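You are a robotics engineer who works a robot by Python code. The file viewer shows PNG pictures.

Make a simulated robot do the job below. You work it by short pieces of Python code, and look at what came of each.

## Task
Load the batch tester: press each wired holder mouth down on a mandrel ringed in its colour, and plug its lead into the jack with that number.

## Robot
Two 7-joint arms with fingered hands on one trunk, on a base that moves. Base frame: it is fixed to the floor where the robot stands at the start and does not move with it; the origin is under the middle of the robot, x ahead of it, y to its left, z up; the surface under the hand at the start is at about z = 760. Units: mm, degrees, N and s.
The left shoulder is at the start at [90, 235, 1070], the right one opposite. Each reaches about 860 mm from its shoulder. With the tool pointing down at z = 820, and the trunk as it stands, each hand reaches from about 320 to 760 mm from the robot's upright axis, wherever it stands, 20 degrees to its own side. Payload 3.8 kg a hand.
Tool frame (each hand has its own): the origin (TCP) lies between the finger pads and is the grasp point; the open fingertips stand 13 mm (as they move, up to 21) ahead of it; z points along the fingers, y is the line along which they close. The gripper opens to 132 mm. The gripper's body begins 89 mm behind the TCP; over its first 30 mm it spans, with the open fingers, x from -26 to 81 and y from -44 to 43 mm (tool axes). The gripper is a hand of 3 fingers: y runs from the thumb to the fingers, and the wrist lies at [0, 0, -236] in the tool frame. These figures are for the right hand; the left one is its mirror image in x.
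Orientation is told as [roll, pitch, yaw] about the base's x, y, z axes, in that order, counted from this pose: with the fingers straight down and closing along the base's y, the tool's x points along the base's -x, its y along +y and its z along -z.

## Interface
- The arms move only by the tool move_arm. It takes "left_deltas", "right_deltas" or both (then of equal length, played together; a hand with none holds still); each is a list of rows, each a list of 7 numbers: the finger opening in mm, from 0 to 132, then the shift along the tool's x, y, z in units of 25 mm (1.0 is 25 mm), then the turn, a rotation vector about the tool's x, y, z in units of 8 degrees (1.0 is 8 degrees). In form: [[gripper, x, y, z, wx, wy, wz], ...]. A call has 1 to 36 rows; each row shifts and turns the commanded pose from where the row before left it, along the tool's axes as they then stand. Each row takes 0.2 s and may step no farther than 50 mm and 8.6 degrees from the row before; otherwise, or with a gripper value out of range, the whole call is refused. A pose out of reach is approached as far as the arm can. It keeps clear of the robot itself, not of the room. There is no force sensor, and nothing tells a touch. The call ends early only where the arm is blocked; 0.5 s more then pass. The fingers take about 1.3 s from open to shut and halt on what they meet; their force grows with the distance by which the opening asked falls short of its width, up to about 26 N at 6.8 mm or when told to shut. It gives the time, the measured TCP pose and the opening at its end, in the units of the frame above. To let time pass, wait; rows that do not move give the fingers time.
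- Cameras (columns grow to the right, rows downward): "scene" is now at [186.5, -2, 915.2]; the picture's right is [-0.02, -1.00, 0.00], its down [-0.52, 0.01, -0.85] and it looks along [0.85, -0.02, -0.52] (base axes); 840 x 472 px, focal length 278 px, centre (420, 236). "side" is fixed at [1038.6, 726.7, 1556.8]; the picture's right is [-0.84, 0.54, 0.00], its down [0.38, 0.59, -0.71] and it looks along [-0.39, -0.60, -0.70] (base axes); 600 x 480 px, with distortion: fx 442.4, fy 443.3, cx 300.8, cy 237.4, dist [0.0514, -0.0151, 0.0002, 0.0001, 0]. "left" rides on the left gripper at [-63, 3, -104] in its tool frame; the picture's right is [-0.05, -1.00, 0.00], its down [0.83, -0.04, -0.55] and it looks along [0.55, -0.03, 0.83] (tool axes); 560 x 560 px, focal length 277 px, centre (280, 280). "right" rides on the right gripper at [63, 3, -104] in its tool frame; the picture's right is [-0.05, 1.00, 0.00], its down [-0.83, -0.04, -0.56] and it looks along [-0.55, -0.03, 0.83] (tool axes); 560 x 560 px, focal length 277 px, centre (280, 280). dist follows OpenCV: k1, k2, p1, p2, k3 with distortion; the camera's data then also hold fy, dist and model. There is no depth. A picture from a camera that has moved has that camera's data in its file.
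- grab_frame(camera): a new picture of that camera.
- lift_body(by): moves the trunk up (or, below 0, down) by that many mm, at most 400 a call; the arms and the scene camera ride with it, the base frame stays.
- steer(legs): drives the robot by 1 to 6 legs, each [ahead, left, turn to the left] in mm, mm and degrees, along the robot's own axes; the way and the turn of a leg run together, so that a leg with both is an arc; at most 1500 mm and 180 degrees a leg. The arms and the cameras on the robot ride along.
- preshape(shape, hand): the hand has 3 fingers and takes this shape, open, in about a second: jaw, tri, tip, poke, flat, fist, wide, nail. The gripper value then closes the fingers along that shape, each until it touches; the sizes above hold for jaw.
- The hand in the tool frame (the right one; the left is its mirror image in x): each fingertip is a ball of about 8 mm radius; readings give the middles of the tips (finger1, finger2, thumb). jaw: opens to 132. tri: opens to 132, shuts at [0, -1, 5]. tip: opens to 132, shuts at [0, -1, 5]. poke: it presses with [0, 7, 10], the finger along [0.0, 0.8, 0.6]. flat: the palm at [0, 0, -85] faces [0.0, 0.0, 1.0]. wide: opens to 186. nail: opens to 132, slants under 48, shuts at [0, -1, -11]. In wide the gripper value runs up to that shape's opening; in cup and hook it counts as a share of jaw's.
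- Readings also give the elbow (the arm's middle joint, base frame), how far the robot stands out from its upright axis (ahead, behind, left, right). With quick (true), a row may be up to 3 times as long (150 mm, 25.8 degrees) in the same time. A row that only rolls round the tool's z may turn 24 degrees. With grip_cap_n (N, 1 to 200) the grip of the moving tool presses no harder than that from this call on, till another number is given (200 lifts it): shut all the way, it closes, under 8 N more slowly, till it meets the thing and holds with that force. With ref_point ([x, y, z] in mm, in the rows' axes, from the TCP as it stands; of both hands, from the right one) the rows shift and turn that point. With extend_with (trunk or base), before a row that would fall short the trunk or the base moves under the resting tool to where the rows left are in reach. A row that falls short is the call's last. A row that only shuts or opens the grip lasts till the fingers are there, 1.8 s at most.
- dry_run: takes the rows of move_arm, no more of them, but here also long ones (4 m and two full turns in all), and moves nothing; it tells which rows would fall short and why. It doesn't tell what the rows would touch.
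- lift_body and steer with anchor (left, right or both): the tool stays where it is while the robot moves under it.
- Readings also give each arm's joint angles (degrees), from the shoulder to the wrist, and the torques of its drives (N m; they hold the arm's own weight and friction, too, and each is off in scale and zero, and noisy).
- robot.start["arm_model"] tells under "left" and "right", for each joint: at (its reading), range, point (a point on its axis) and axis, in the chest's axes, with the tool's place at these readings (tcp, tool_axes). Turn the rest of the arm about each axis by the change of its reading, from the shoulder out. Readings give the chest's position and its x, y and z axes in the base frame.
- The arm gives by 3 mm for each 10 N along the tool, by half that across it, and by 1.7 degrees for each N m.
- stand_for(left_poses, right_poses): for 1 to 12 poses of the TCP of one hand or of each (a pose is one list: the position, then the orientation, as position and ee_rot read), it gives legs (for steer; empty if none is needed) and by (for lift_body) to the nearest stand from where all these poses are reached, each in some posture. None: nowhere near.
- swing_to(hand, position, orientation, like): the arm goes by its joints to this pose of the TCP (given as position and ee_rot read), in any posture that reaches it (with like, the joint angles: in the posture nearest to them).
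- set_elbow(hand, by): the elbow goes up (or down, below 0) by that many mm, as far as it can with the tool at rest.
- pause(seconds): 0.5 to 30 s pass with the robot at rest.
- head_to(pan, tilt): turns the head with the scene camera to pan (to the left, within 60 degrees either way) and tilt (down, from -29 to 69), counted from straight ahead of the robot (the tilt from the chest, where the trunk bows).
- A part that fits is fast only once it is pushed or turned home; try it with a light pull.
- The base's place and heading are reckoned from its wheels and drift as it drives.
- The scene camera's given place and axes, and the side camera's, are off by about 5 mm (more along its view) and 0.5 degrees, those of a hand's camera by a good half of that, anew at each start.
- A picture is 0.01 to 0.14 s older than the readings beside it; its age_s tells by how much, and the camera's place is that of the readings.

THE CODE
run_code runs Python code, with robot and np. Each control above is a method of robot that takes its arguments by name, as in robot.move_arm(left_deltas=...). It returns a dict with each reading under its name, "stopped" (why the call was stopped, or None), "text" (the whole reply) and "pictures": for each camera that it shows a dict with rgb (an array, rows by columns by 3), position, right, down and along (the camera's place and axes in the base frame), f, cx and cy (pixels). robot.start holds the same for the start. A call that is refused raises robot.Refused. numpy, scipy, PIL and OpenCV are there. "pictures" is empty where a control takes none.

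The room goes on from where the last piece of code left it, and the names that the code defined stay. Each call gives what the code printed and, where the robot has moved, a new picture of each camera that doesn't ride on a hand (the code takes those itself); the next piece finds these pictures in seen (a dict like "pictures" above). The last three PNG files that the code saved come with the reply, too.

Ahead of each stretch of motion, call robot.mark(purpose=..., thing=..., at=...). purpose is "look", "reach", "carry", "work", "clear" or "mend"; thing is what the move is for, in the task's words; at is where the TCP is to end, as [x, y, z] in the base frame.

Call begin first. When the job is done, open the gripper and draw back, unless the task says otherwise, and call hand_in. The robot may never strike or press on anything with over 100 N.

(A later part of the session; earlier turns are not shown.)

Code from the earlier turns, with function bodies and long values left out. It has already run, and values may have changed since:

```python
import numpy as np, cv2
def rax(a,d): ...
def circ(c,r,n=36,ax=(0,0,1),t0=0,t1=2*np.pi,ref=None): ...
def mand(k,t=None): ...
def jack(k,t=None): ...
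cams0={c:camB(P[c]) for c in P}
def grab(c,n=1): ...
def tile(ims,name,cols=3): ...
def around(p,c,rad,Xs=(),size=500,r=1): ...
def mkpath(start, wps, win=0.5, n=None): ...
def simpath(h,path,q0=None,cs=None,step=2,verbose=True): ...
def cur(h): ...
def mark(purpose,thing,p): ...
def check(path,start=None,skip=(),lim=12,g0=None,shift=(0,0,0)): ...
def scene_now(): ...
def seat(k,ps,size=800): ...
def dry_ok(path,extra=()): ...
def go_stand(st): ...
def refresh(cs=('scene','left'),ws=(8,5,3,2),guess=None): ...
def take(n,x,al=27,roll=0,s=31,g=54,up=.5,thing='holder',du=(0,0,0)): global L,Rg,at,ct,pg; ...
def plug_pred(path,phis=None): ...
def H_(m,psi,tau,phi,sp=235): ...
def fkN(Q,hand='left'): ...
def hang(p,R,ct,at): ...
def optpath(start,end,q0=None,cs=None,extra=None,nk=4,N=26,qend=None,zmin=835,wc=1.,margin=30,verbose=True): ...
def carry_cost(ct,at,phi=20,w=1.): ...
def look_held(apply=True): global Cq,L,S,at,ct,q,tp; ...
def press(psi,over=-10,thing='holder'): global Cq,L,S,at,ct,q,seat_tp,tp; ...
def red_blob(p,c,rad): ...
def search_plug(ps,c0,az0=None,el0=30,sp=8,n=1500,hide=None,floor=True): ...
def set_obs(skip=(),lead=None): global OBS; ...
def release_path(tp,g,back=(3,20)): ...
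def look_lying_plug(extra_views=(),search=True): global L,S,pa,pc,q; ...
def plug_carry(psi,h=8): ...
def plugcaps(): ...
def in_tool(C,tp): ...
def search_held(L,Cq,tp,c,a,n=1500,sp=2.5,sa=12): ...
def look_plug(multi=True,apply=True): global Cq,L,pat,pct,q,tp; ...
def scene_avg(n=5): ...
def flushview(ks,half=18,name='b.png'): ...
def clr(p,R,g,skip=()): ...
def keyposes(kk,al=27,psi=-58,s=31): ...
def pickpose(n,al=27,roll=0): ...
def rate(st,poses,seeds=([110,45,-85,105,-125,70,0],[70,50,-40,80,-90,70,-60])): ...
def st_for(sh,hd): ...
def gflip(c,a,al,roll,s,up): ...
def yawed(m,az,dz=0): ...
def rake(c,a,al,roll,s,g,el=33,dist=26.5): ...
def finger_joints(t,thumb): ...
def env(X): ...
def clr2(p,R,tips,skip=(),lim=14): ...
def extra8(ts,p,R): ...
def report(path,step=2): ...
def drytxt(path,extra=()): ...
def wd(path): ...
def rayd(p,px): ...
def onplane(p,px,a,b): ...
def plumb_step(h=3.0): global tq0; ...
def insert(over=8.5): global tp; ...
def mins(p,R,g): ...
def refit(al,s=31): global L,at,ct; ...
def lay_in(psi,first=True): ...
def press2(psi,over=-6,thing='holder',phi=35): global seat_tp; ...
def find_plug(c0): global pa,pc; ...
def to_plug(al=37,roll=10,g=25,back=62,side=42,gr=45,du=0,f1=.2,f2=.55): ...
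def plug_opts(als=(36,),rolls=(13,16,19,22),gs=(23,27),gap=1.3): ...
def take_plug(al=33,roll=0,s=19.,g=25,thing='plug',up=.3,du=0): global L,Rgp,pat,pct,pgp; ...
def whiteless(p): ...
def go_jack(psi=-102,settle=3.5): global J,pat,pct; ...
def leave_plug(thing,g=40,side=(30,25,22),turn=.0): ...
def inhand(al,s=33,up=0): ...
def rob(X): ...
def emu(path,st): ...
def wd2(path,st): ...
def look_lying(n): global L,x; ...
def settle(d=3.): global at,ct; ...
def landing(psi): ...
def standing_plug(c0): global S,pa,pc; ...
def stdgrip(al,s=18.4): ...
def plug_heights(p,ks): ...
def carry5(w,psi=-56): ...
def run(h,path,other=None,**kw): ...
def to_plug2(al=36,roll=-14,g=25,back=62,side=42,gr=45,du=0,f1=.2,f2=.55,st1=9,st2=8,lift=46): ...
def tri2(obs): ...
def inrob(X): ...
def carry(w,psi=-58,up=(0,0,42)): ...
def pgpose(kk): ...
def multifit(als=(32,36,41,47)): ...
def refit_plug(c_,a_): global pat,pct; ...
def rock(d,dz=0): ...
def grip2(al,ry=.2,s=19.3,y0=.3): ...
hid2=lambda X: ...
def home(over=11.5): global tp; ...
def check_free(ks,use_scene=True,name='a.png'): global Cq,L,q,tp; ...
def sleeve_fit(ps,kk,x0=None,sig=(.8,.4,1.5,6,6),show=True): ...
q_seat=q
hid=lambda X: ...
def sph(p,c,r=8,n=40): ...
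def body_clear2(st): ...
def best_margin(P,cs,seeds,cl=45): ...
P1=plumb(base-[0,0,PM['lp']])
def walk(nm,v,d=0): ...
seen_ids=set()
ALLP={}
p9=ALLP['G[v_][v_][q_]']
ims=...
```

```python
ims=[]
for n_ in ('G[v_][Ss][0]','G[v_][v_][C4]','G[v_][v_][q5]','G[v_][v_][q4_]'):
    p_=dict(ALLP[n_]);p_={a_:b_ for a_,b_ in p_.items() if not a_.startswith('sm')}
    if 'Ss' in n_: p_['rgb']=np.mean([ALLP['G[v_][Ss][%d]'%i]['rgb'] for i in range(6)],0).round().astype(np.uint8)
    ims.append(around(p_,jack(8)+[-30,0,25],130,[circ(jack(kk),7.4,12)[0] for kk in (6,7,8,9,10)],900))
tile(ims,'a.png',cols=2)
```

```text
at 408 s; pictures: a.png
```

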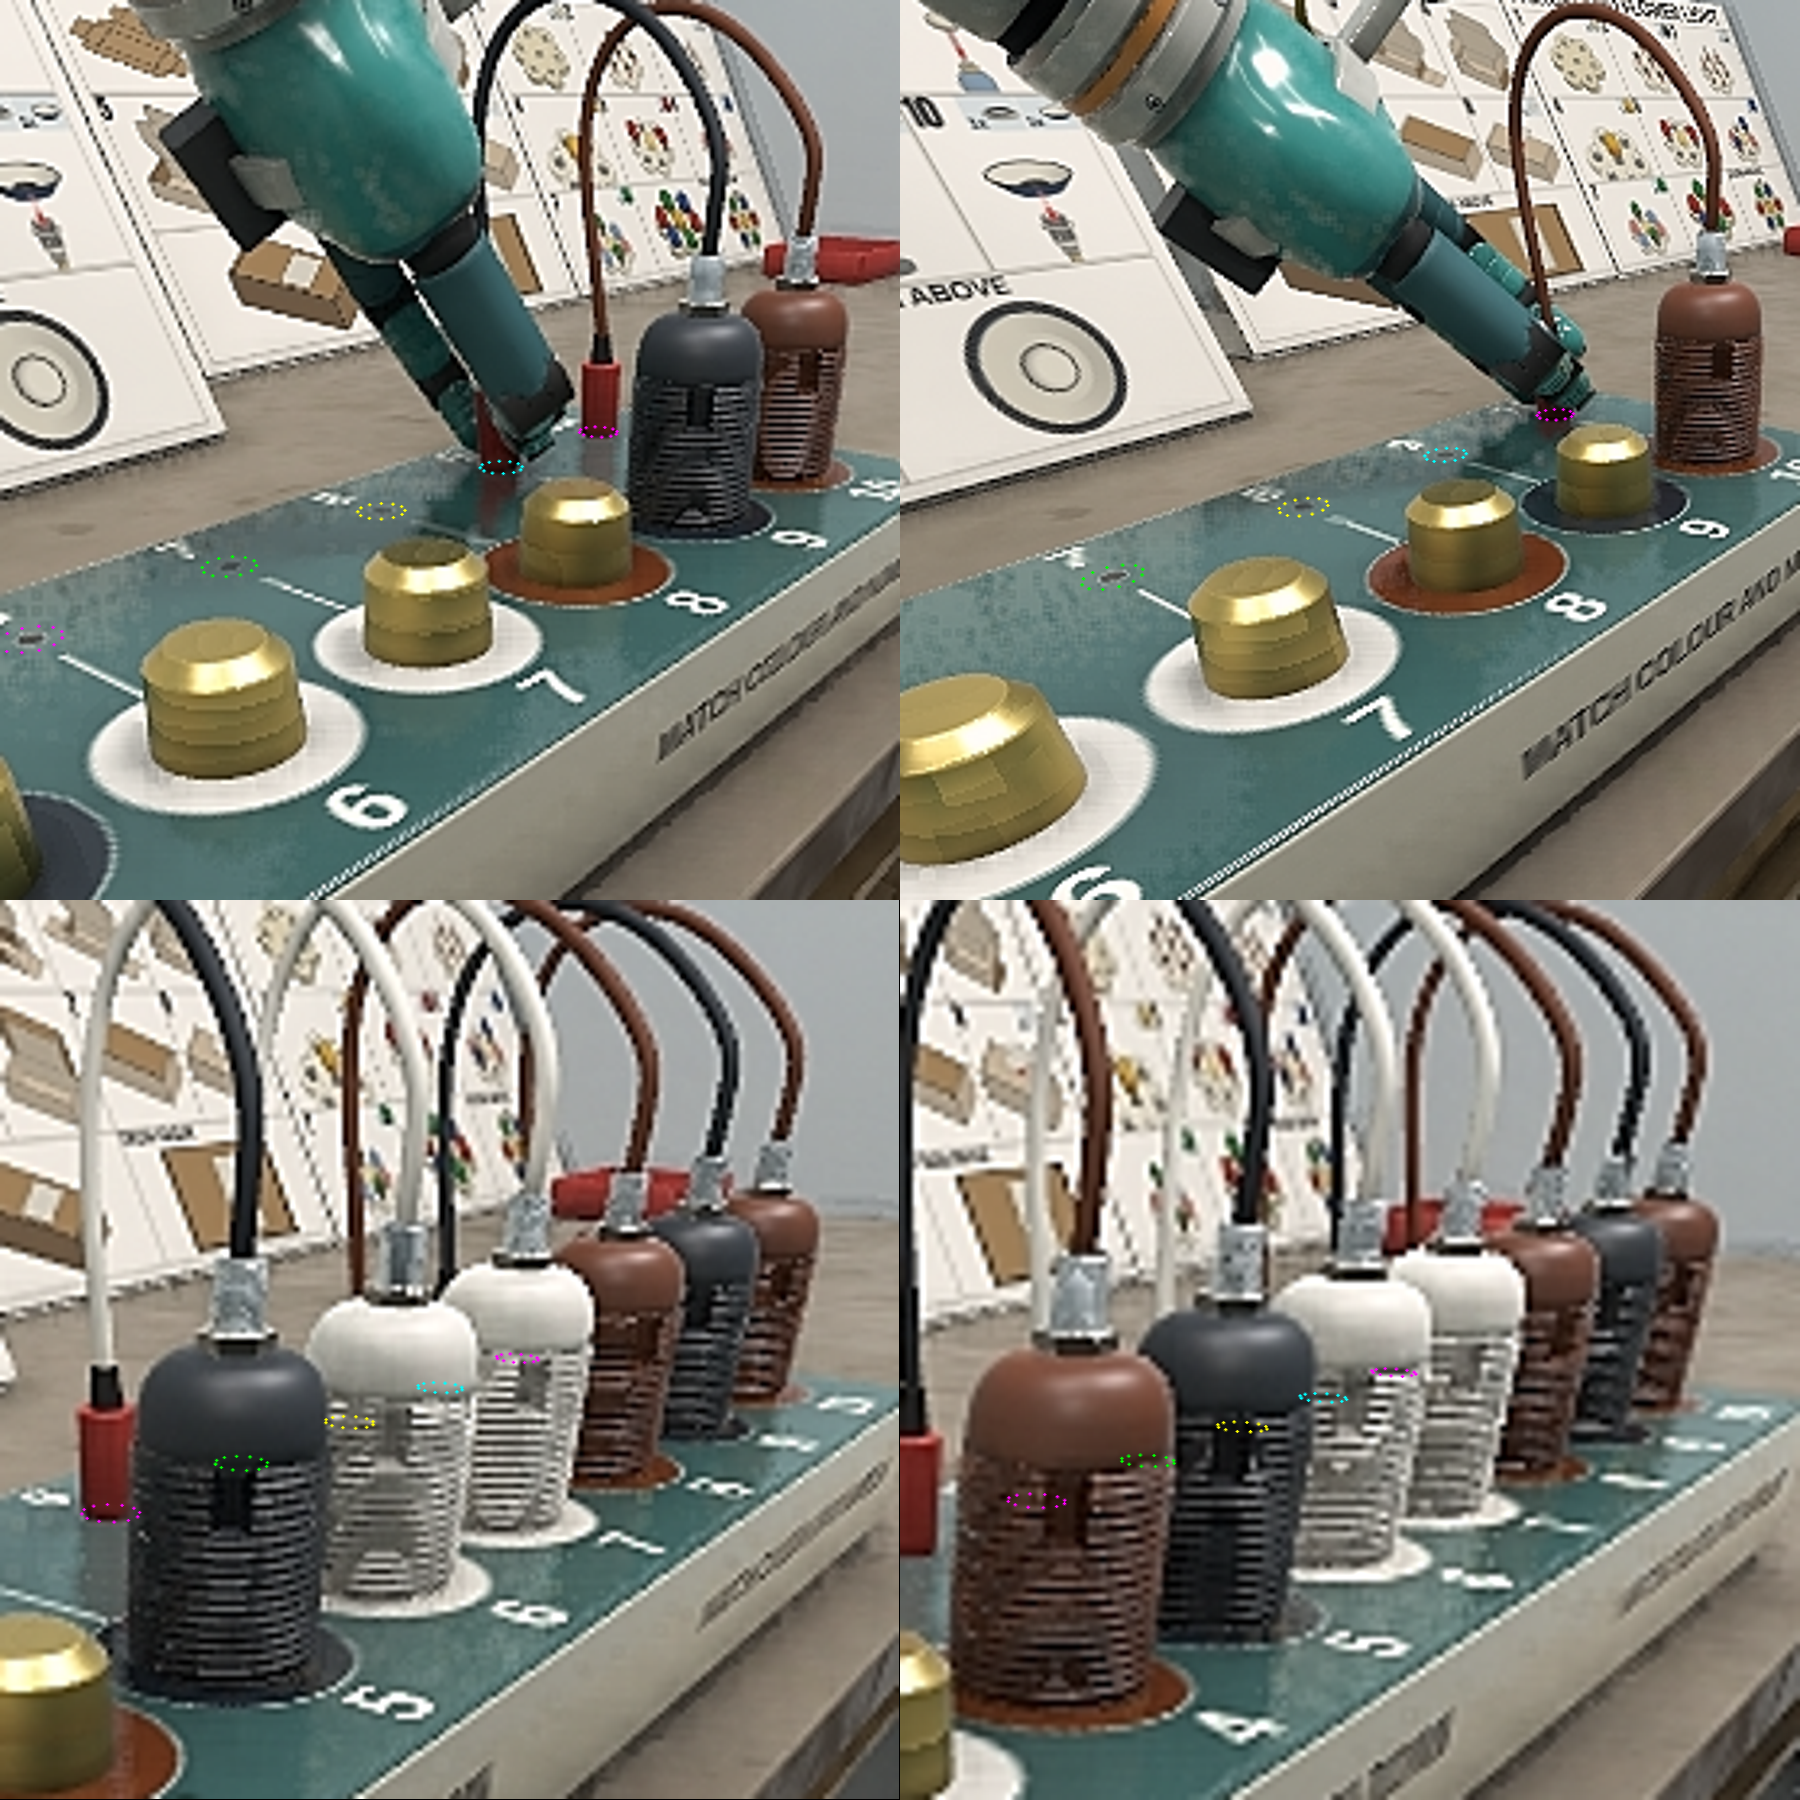

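```python
ps=dict(ALLP['G[v_][Ss][0]']);ps={a_:b_ for a_,b_ in ps.items() if not a_.startswith('sm')};ps['rgb']=np.mean([ALLP['G[v_][Ss][%d]'%i]['rgb'] for i in range(6)],0).round().astype(np.uint8)
p6=ALLP['G[v_][v_][q5]']
def gam(im): return (255*(im/255.)**.7).astype(np.uint8)
ims=[gam(around(p_,jack(kk)+[0,0,8],22,[circ(jack(kk),7.4,24)[0]],620)) for p_,kk in ((ps,9),(ps,10),(p6,6))]
ims+=[gam(around(p_,jack(kk)+[0,0,8],22,[],620)) for p_,kk in ((ps,9),(ps,10),(p6,6))]
tile(ims,'a.png')
```

```text
at 408 s; pictures: a.png
```

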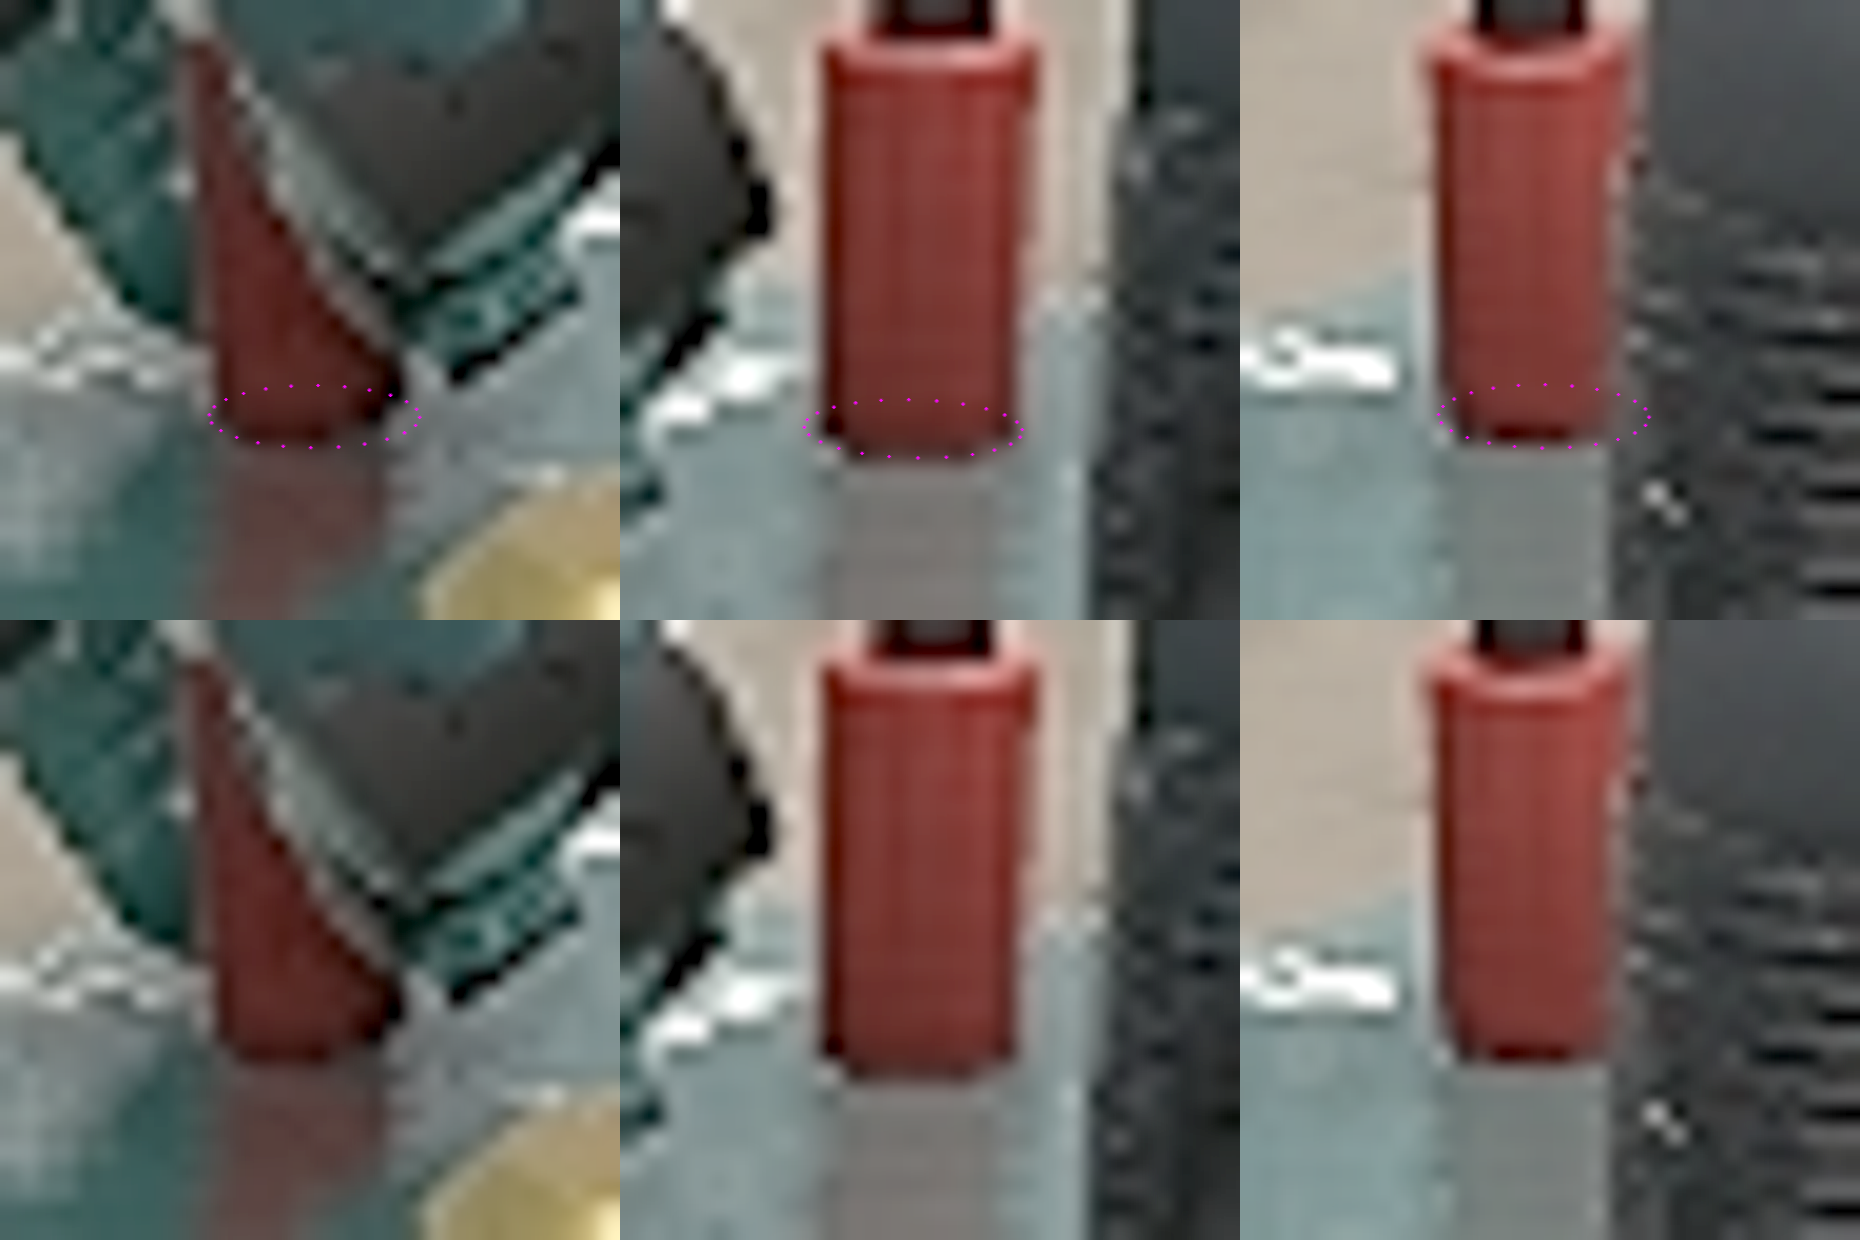

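```python
pn,Rn=P1[0]+[0,0,.3],P1[1];set_obs()
path1=[(pn,Rn,0),(pn,Rn,28)]
R2=rax([1,0,0],12)@Rn;R3=rax([0,0,1],-4)@rax([1,0,0],26)@Rn
path2=mkpath((pn,Rn),[(pn-36*Rn[:,2],Rn,28,110),(pn-52*Rn[:,2]+[18,28,24],R2,44,200),(np.array([530,480,925.]),R3,70,200)],win=.45)
check(path2,start=(pn,Rn),g0=28);print(wd(path2));print(simpath('left',path1+path2));print(drytxt(path1+path2))
```

```text
hand clearance {'tester': (8.7, 0, [12, 22, 5]), 'loop1': (3.4, 1, [-12, 22, 5]), 'plug1': (7.5, 0, [-12, 22, 5])}
[356, 336, 341, 358]
1 [480. 345. 834.] [ 109.   83.  -98.  126. -148.   28.  -36.] e0.0 ('tester', 'hand', 73) [ 637.  762. 1110.]
3 [482. 358. 845.] [ 111.   86.  -99.  129. -146.   28.  -38.] e0.0 ('mand', 'hand', 88) [ 637.  777. 1119.]
5 [496. 398. 878.] [ 121.   94. -102.  132. -115.   32.  -62.] e0.0 ('mand', 'hand', 136) [ 630.  817. 1149.]
7 [519. 454. 912.] [128. 101. -97. 129. -82.  50. -90.] e0.0 ('mand', 'cam', 193) [ 621.  856. 1162.]
9 [530. 480. 925.] [130. 103. -96. 127. -75.  59. -97.] e0.0 ('trunk', 'upper', 196) [ 618.  868. 1164.]
[130.01 103.2  -95.97 126.81 -74.84  58.6  -96.91]
every row is in reach
at 408 s; pictures: scene, side
```

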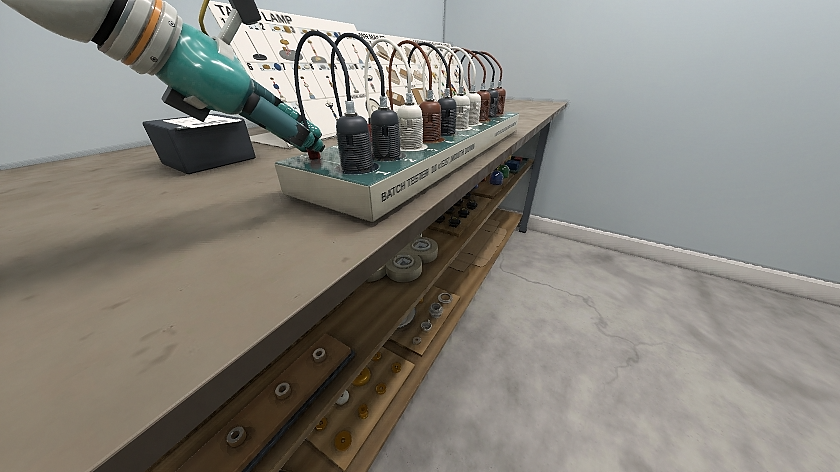

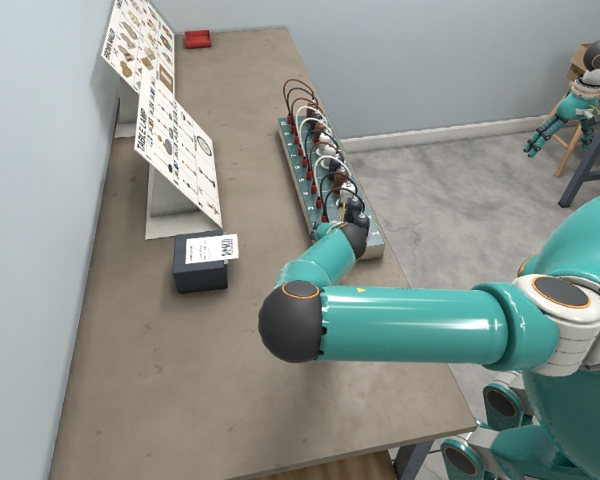

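```python
path1=[(pn,Rn,0),(pn,Rn,34)]
path2=mkpath((pn,Rn),[(pn-36*Rn[:,2]+[1.5,0,0],Rn,36,110),(pn-52*Rn[:,2]+[16,28,22],R2,48,200),(np.array([528,478,922.]),R3,70,200)],win=.45)
path2=[(p_,R_,max(g_,35)) for p_,R_,g_ in path2]
check(path2,start=(pn,Rn),g0=34);dry_ok(path1+path2)
mark('clear','plug of holder 1',path2[-1][0]);r=run('left',path1+path2)
L=grab('left',3);S=grab('side',6);Cq=scene_now()
tile([around(Cq,mand(4)+[30,0,50],230,[],1300)],'a.png');tile([around(S,mand(5)+[40,0,40],330,[],1300)],'b.png');tile([cv2.resize(L['rgb'],(1120,1120))],'c.png')
```

```text
hand clearance {'tester': (9.0, 0, [0, -27, 4]), 'plug1': (11.1, 0, [-12, 26, 5]), 'loop1': (7.7, 1, [-12, 26, 5])}
10 rows: every row is in reach
t 411.1 stopped None | tcp [526.25 476.83 924.36] z [-0.12 -0.41 -0.91] grip 68.6 q [138.2, 101.6, -106.2, 126.8, -75.7, 56.4, -95.8] elb [ 617.  862. 1177.]
   off cmd [-1.75 -1.17  2.36] 0.17 deg
at 411 s; pictures: scene, side, a.png, b.png, c.png
```

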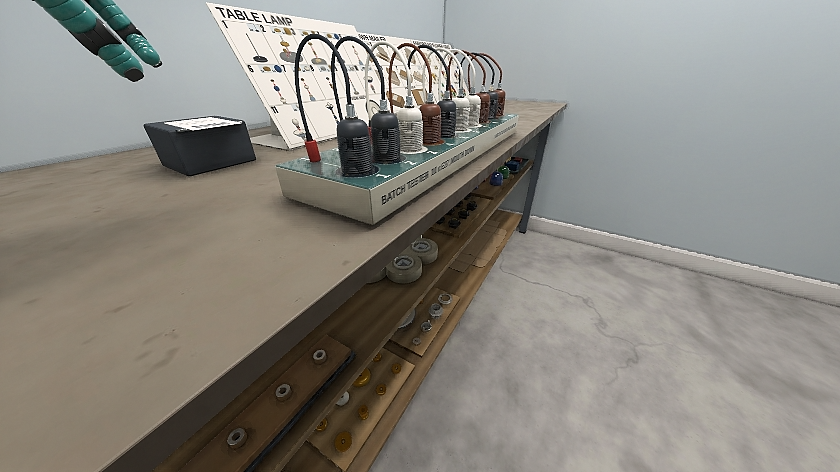

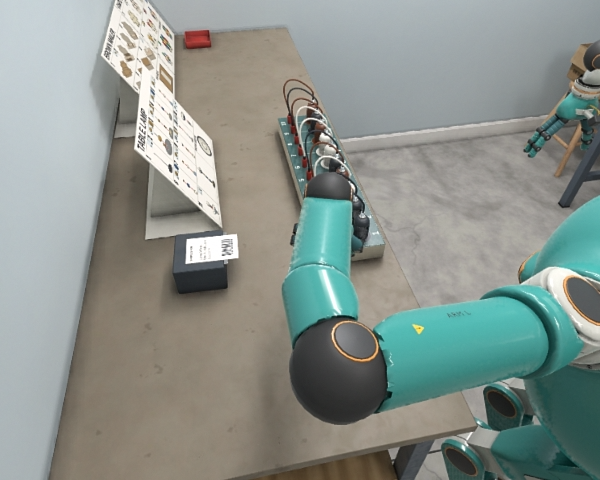

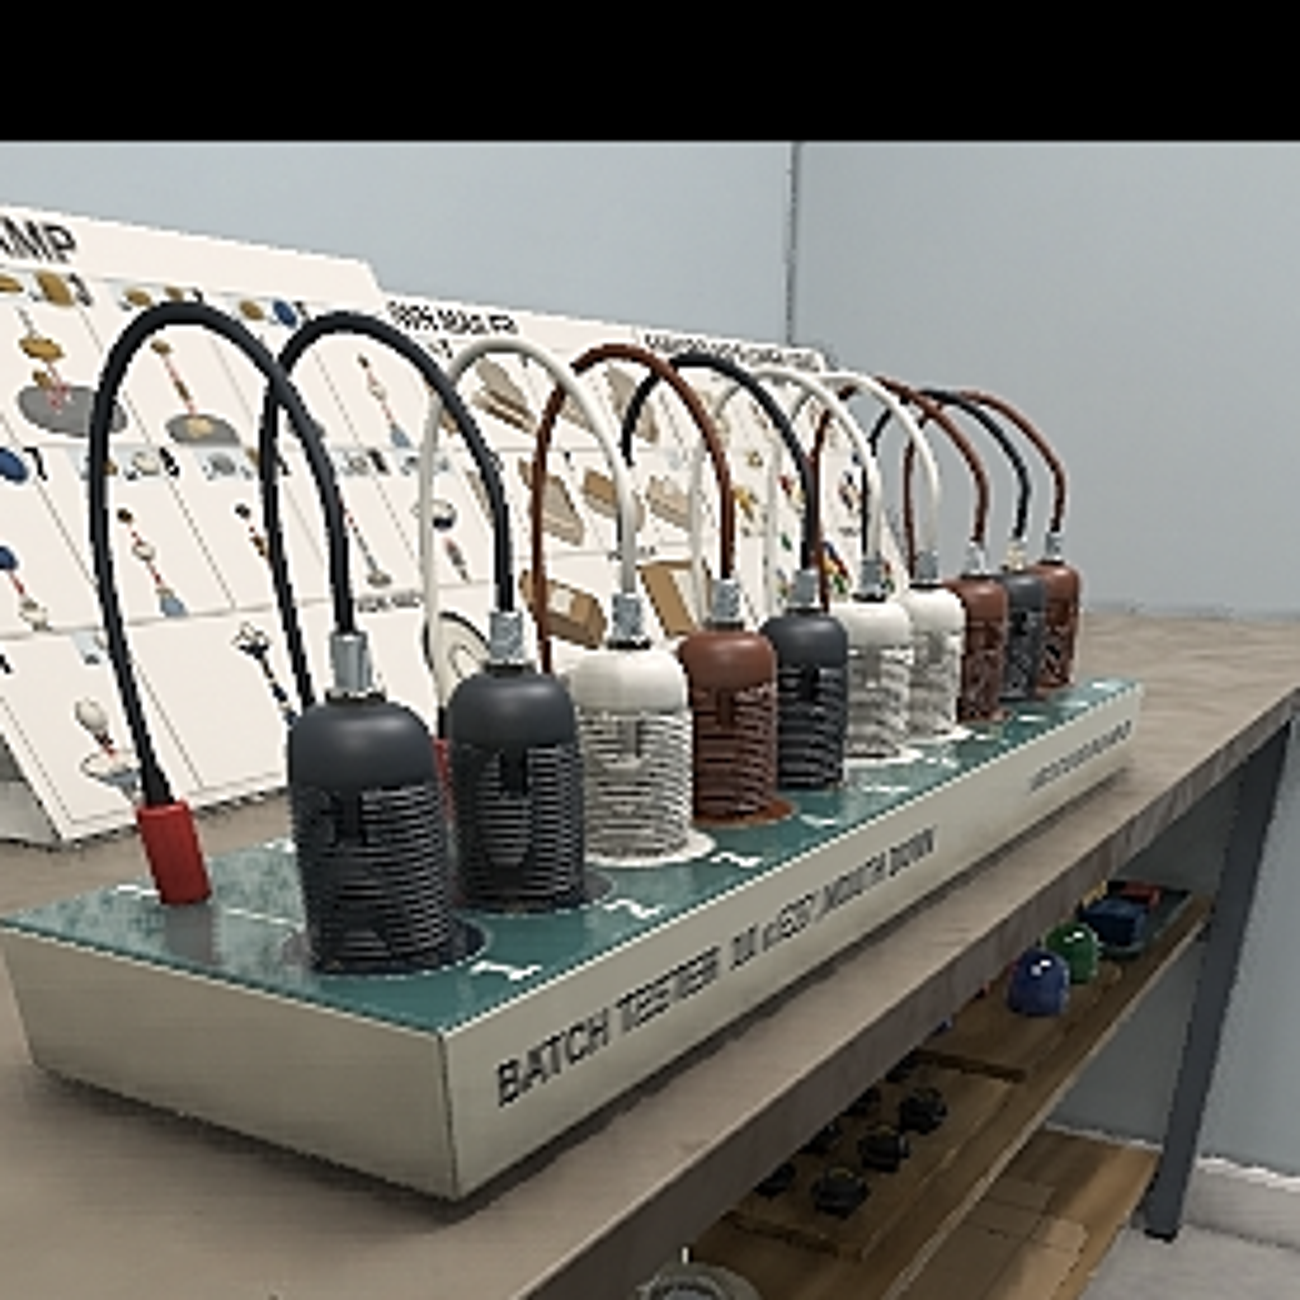

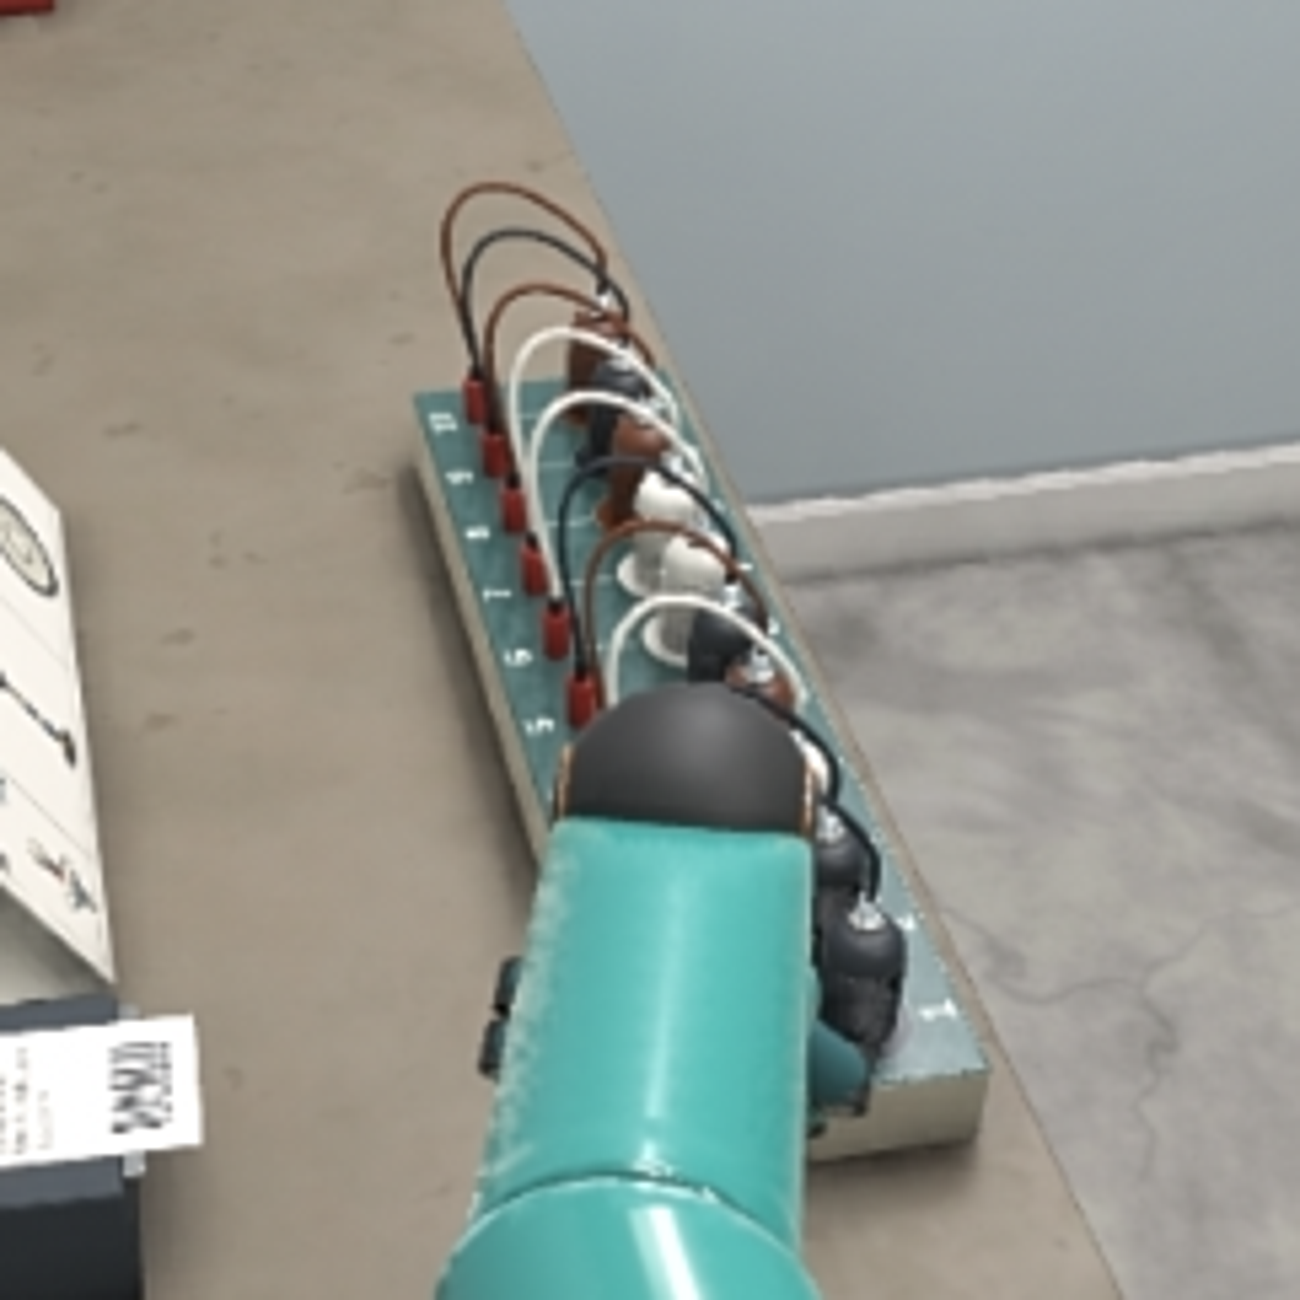

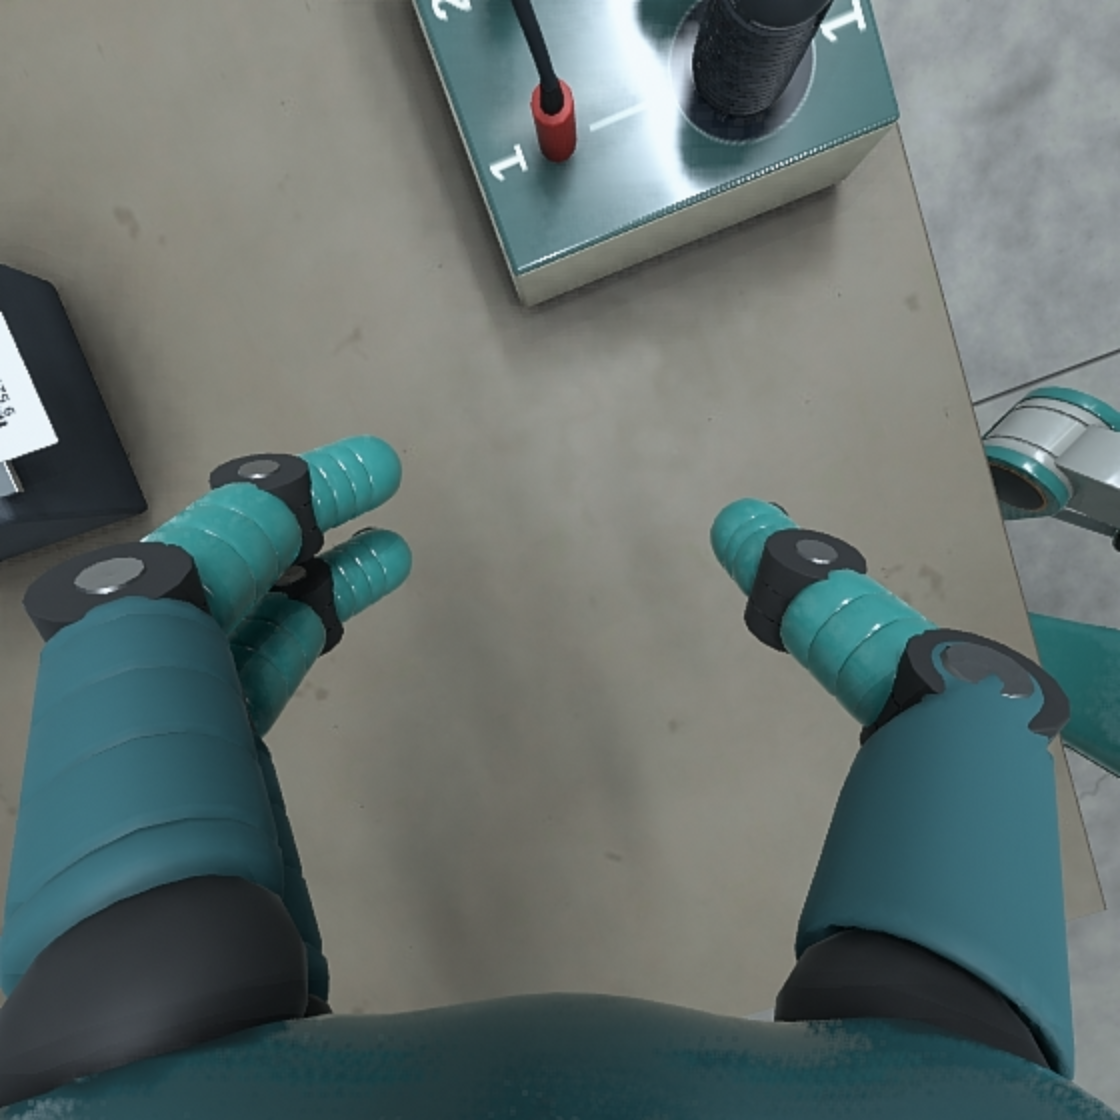

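```python
tp=cur('left')
for kk in range(1,11): _=seat(kk,[Cq],300)
ims=sleeve_fit([Cq],1,sig=(.8,.4,1.5,6,6))
s0=cams0['side']['rgb'];tile([cv2.resize(s0,(900,720)),cv2.resize(S['rgb'],(900,720))],'a.png');tile([cv2.resize(ims[0],(700,700))],'b.png')
```

```text
seat 1 [-0.16 -0.19  3.02] [0.38 0.37 0.38]
seat 2 [-0.01 -0.15  3.32] [0.34 0.42 0.35]
seat 3 [-0.17 -0.07  0.81] [0.33 0.44 0.35]
seat 4 [0.33 0.23 0.79] [0.32 0.45 0.44]
seat 5 [0.37 0.14 2.95] [0.33 0.47 0.47]
seat 6 [-0.11 -0.05  1.42] [0.31 0.47 0.45]
seat 7 [0.07 0.01 1.81] [0.33 0.48 0.6 ]
seat 8 [0.1  0.03 0.74] [0.33 0.48 0.53]
seat 9 [ 0.62  0.22 -0.15] [0.39 0.49 0.68]
seat 10 [ 0.37  0.1  -0.17] [0.33 0.49 0.51]
1 [-0.26  0.02  0.63  4.45  1.75] [0.58 0.36 0.43 3.31 2.6 ]
at 411 s; pictures: a.png, b.png
```

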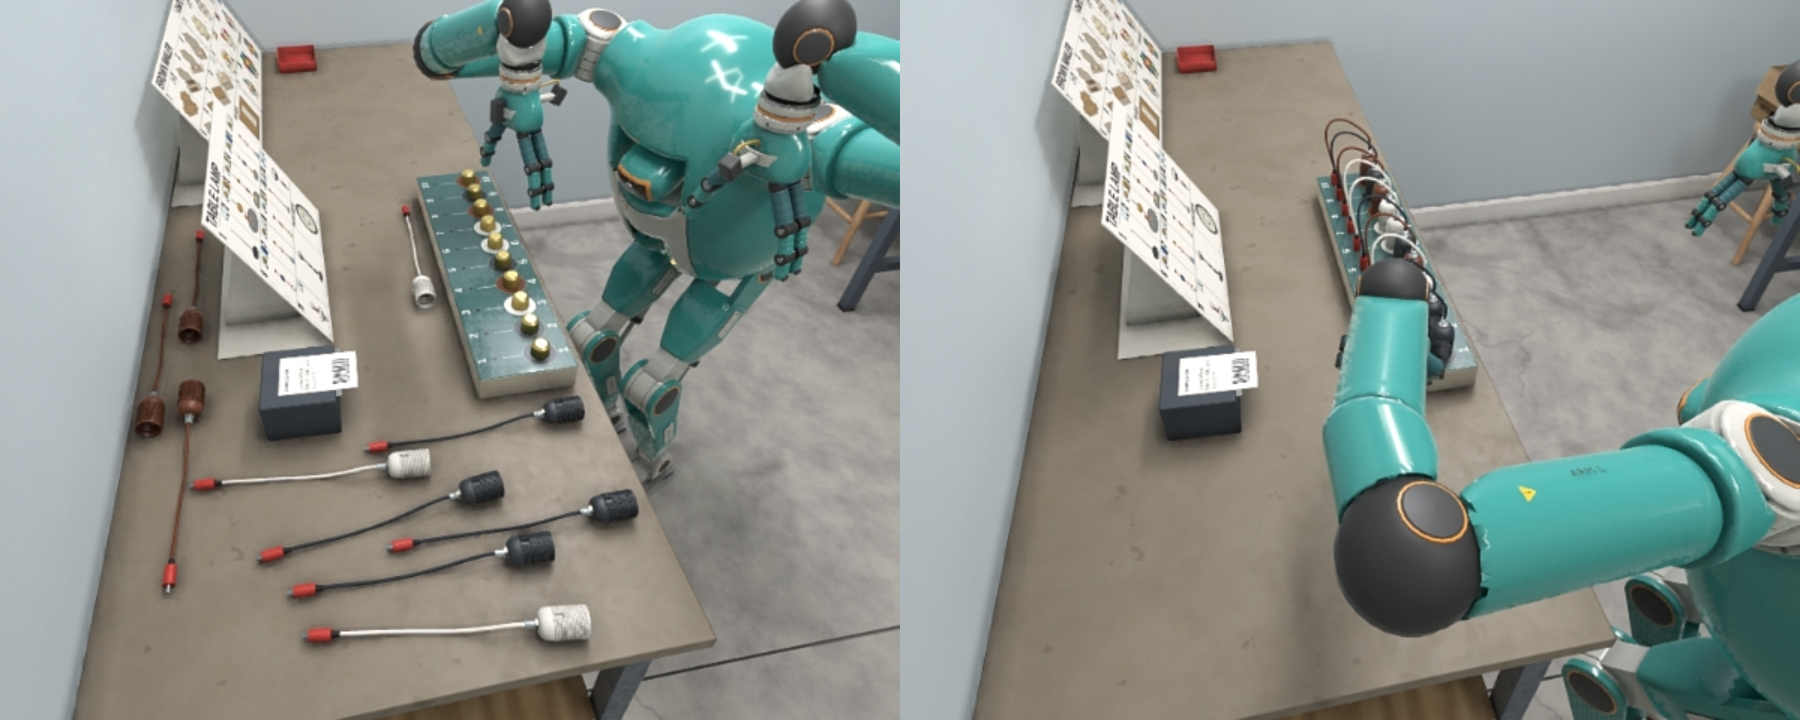

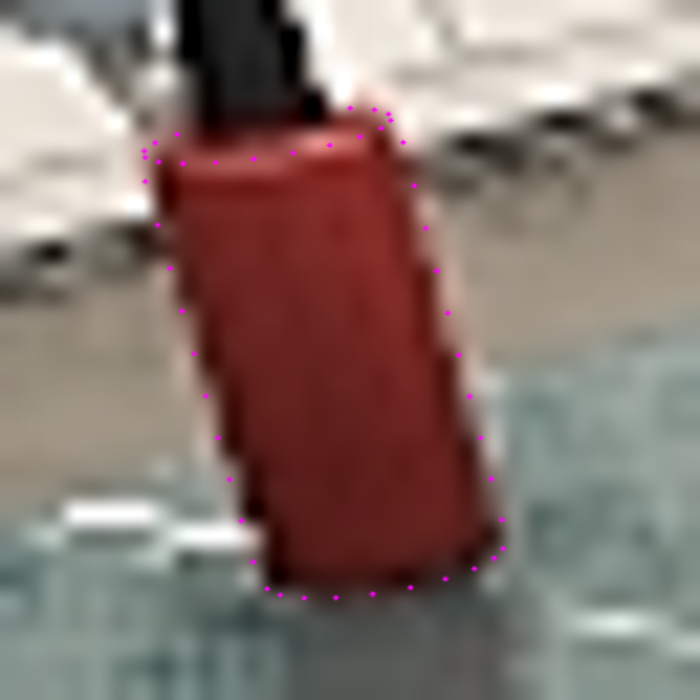

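```python
C2=scene_now();C2=dict(C2);C2={a_:b_ for a_,b_ in C2.items() if not a_.startswith('sm')};C2['rgb']=grab('scene',6)['rgb']
ims=[]
for kk in range(1,11):
    c0=mand(kk);X=[circ(c0+[0,0,h_],r_,24)[0] for h_,r_ in ((77,5.2),(57,10),(40,18.9),(0,18.9))]
    ims.append(gam(around(C2,c0+[0,0,40],52,X,480)))
tile(ims[:8],'a.png',cols=4)
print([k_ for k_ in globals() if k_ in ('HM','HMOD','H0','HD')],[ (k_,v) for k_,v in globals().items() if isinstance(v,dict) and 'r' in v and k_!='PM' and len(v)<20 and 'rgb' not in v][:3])
```

```text
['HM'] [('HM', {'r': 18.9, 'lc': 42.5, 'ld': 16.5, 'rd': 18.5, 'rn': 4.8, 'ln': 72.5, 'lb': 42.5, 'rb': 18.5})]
at 411 s; pictures: a.png
```

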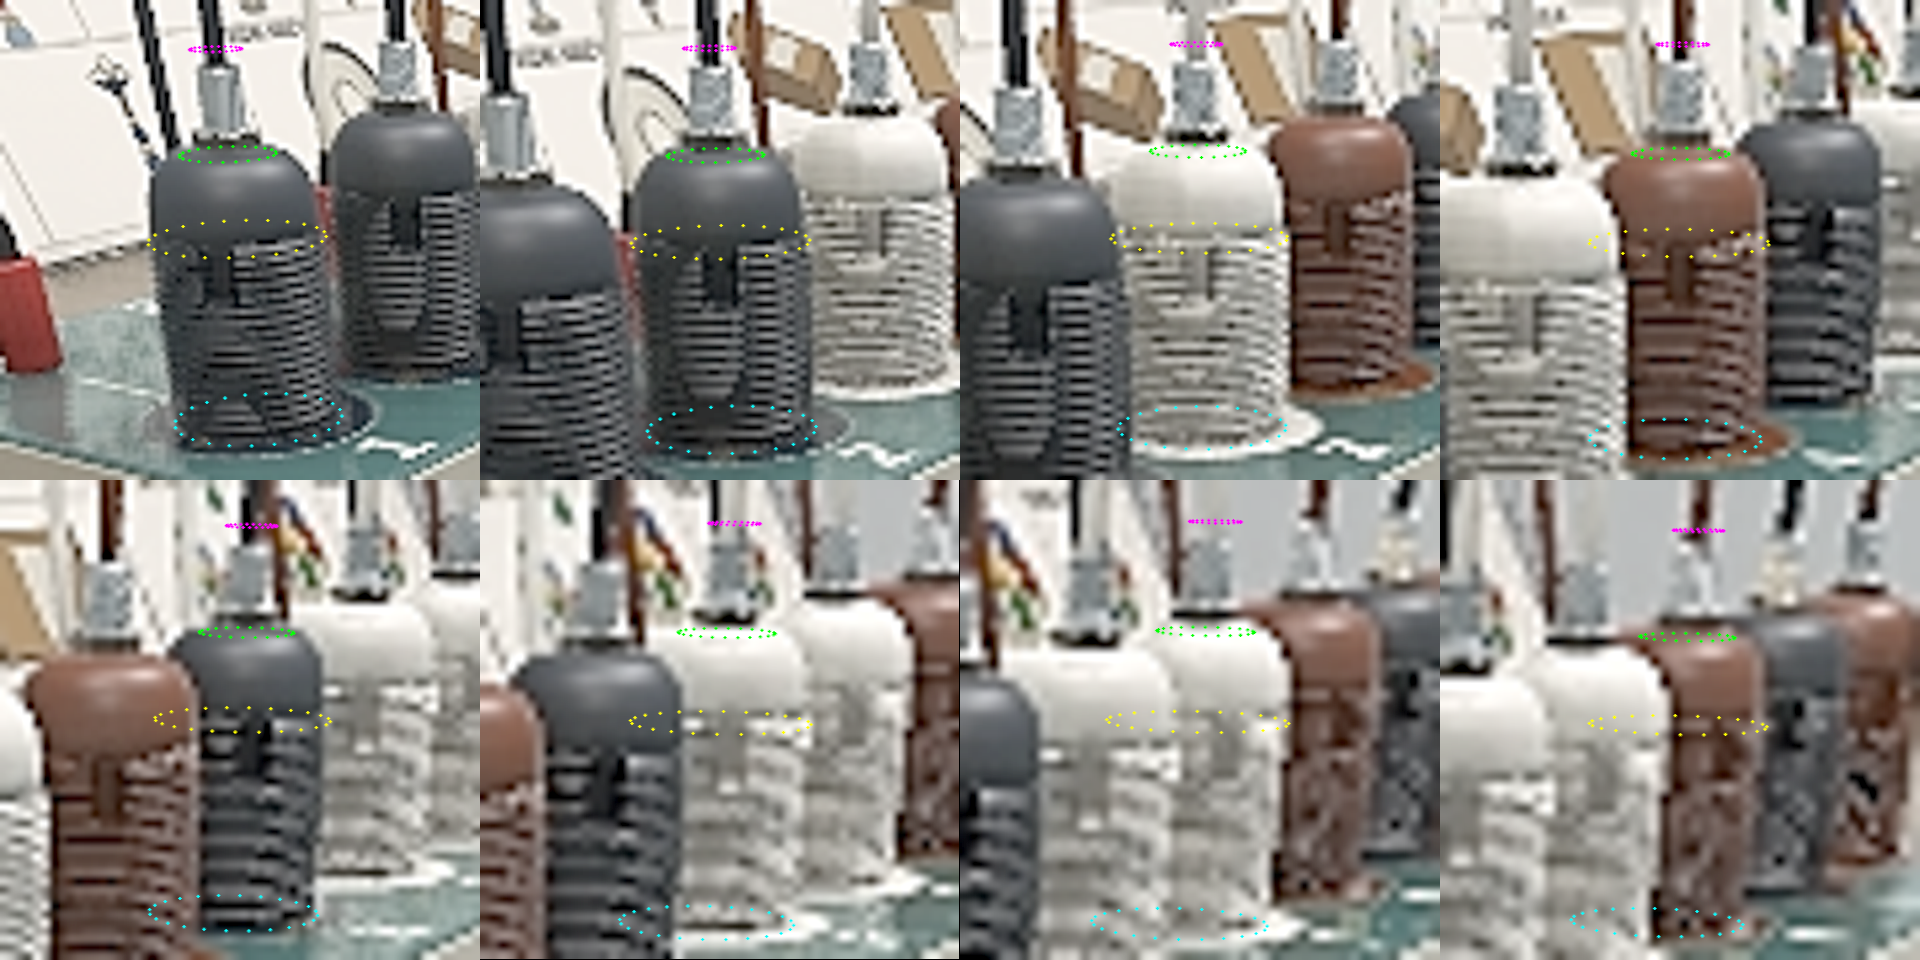

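Request:
hand_in()

```text
Handed in.
```

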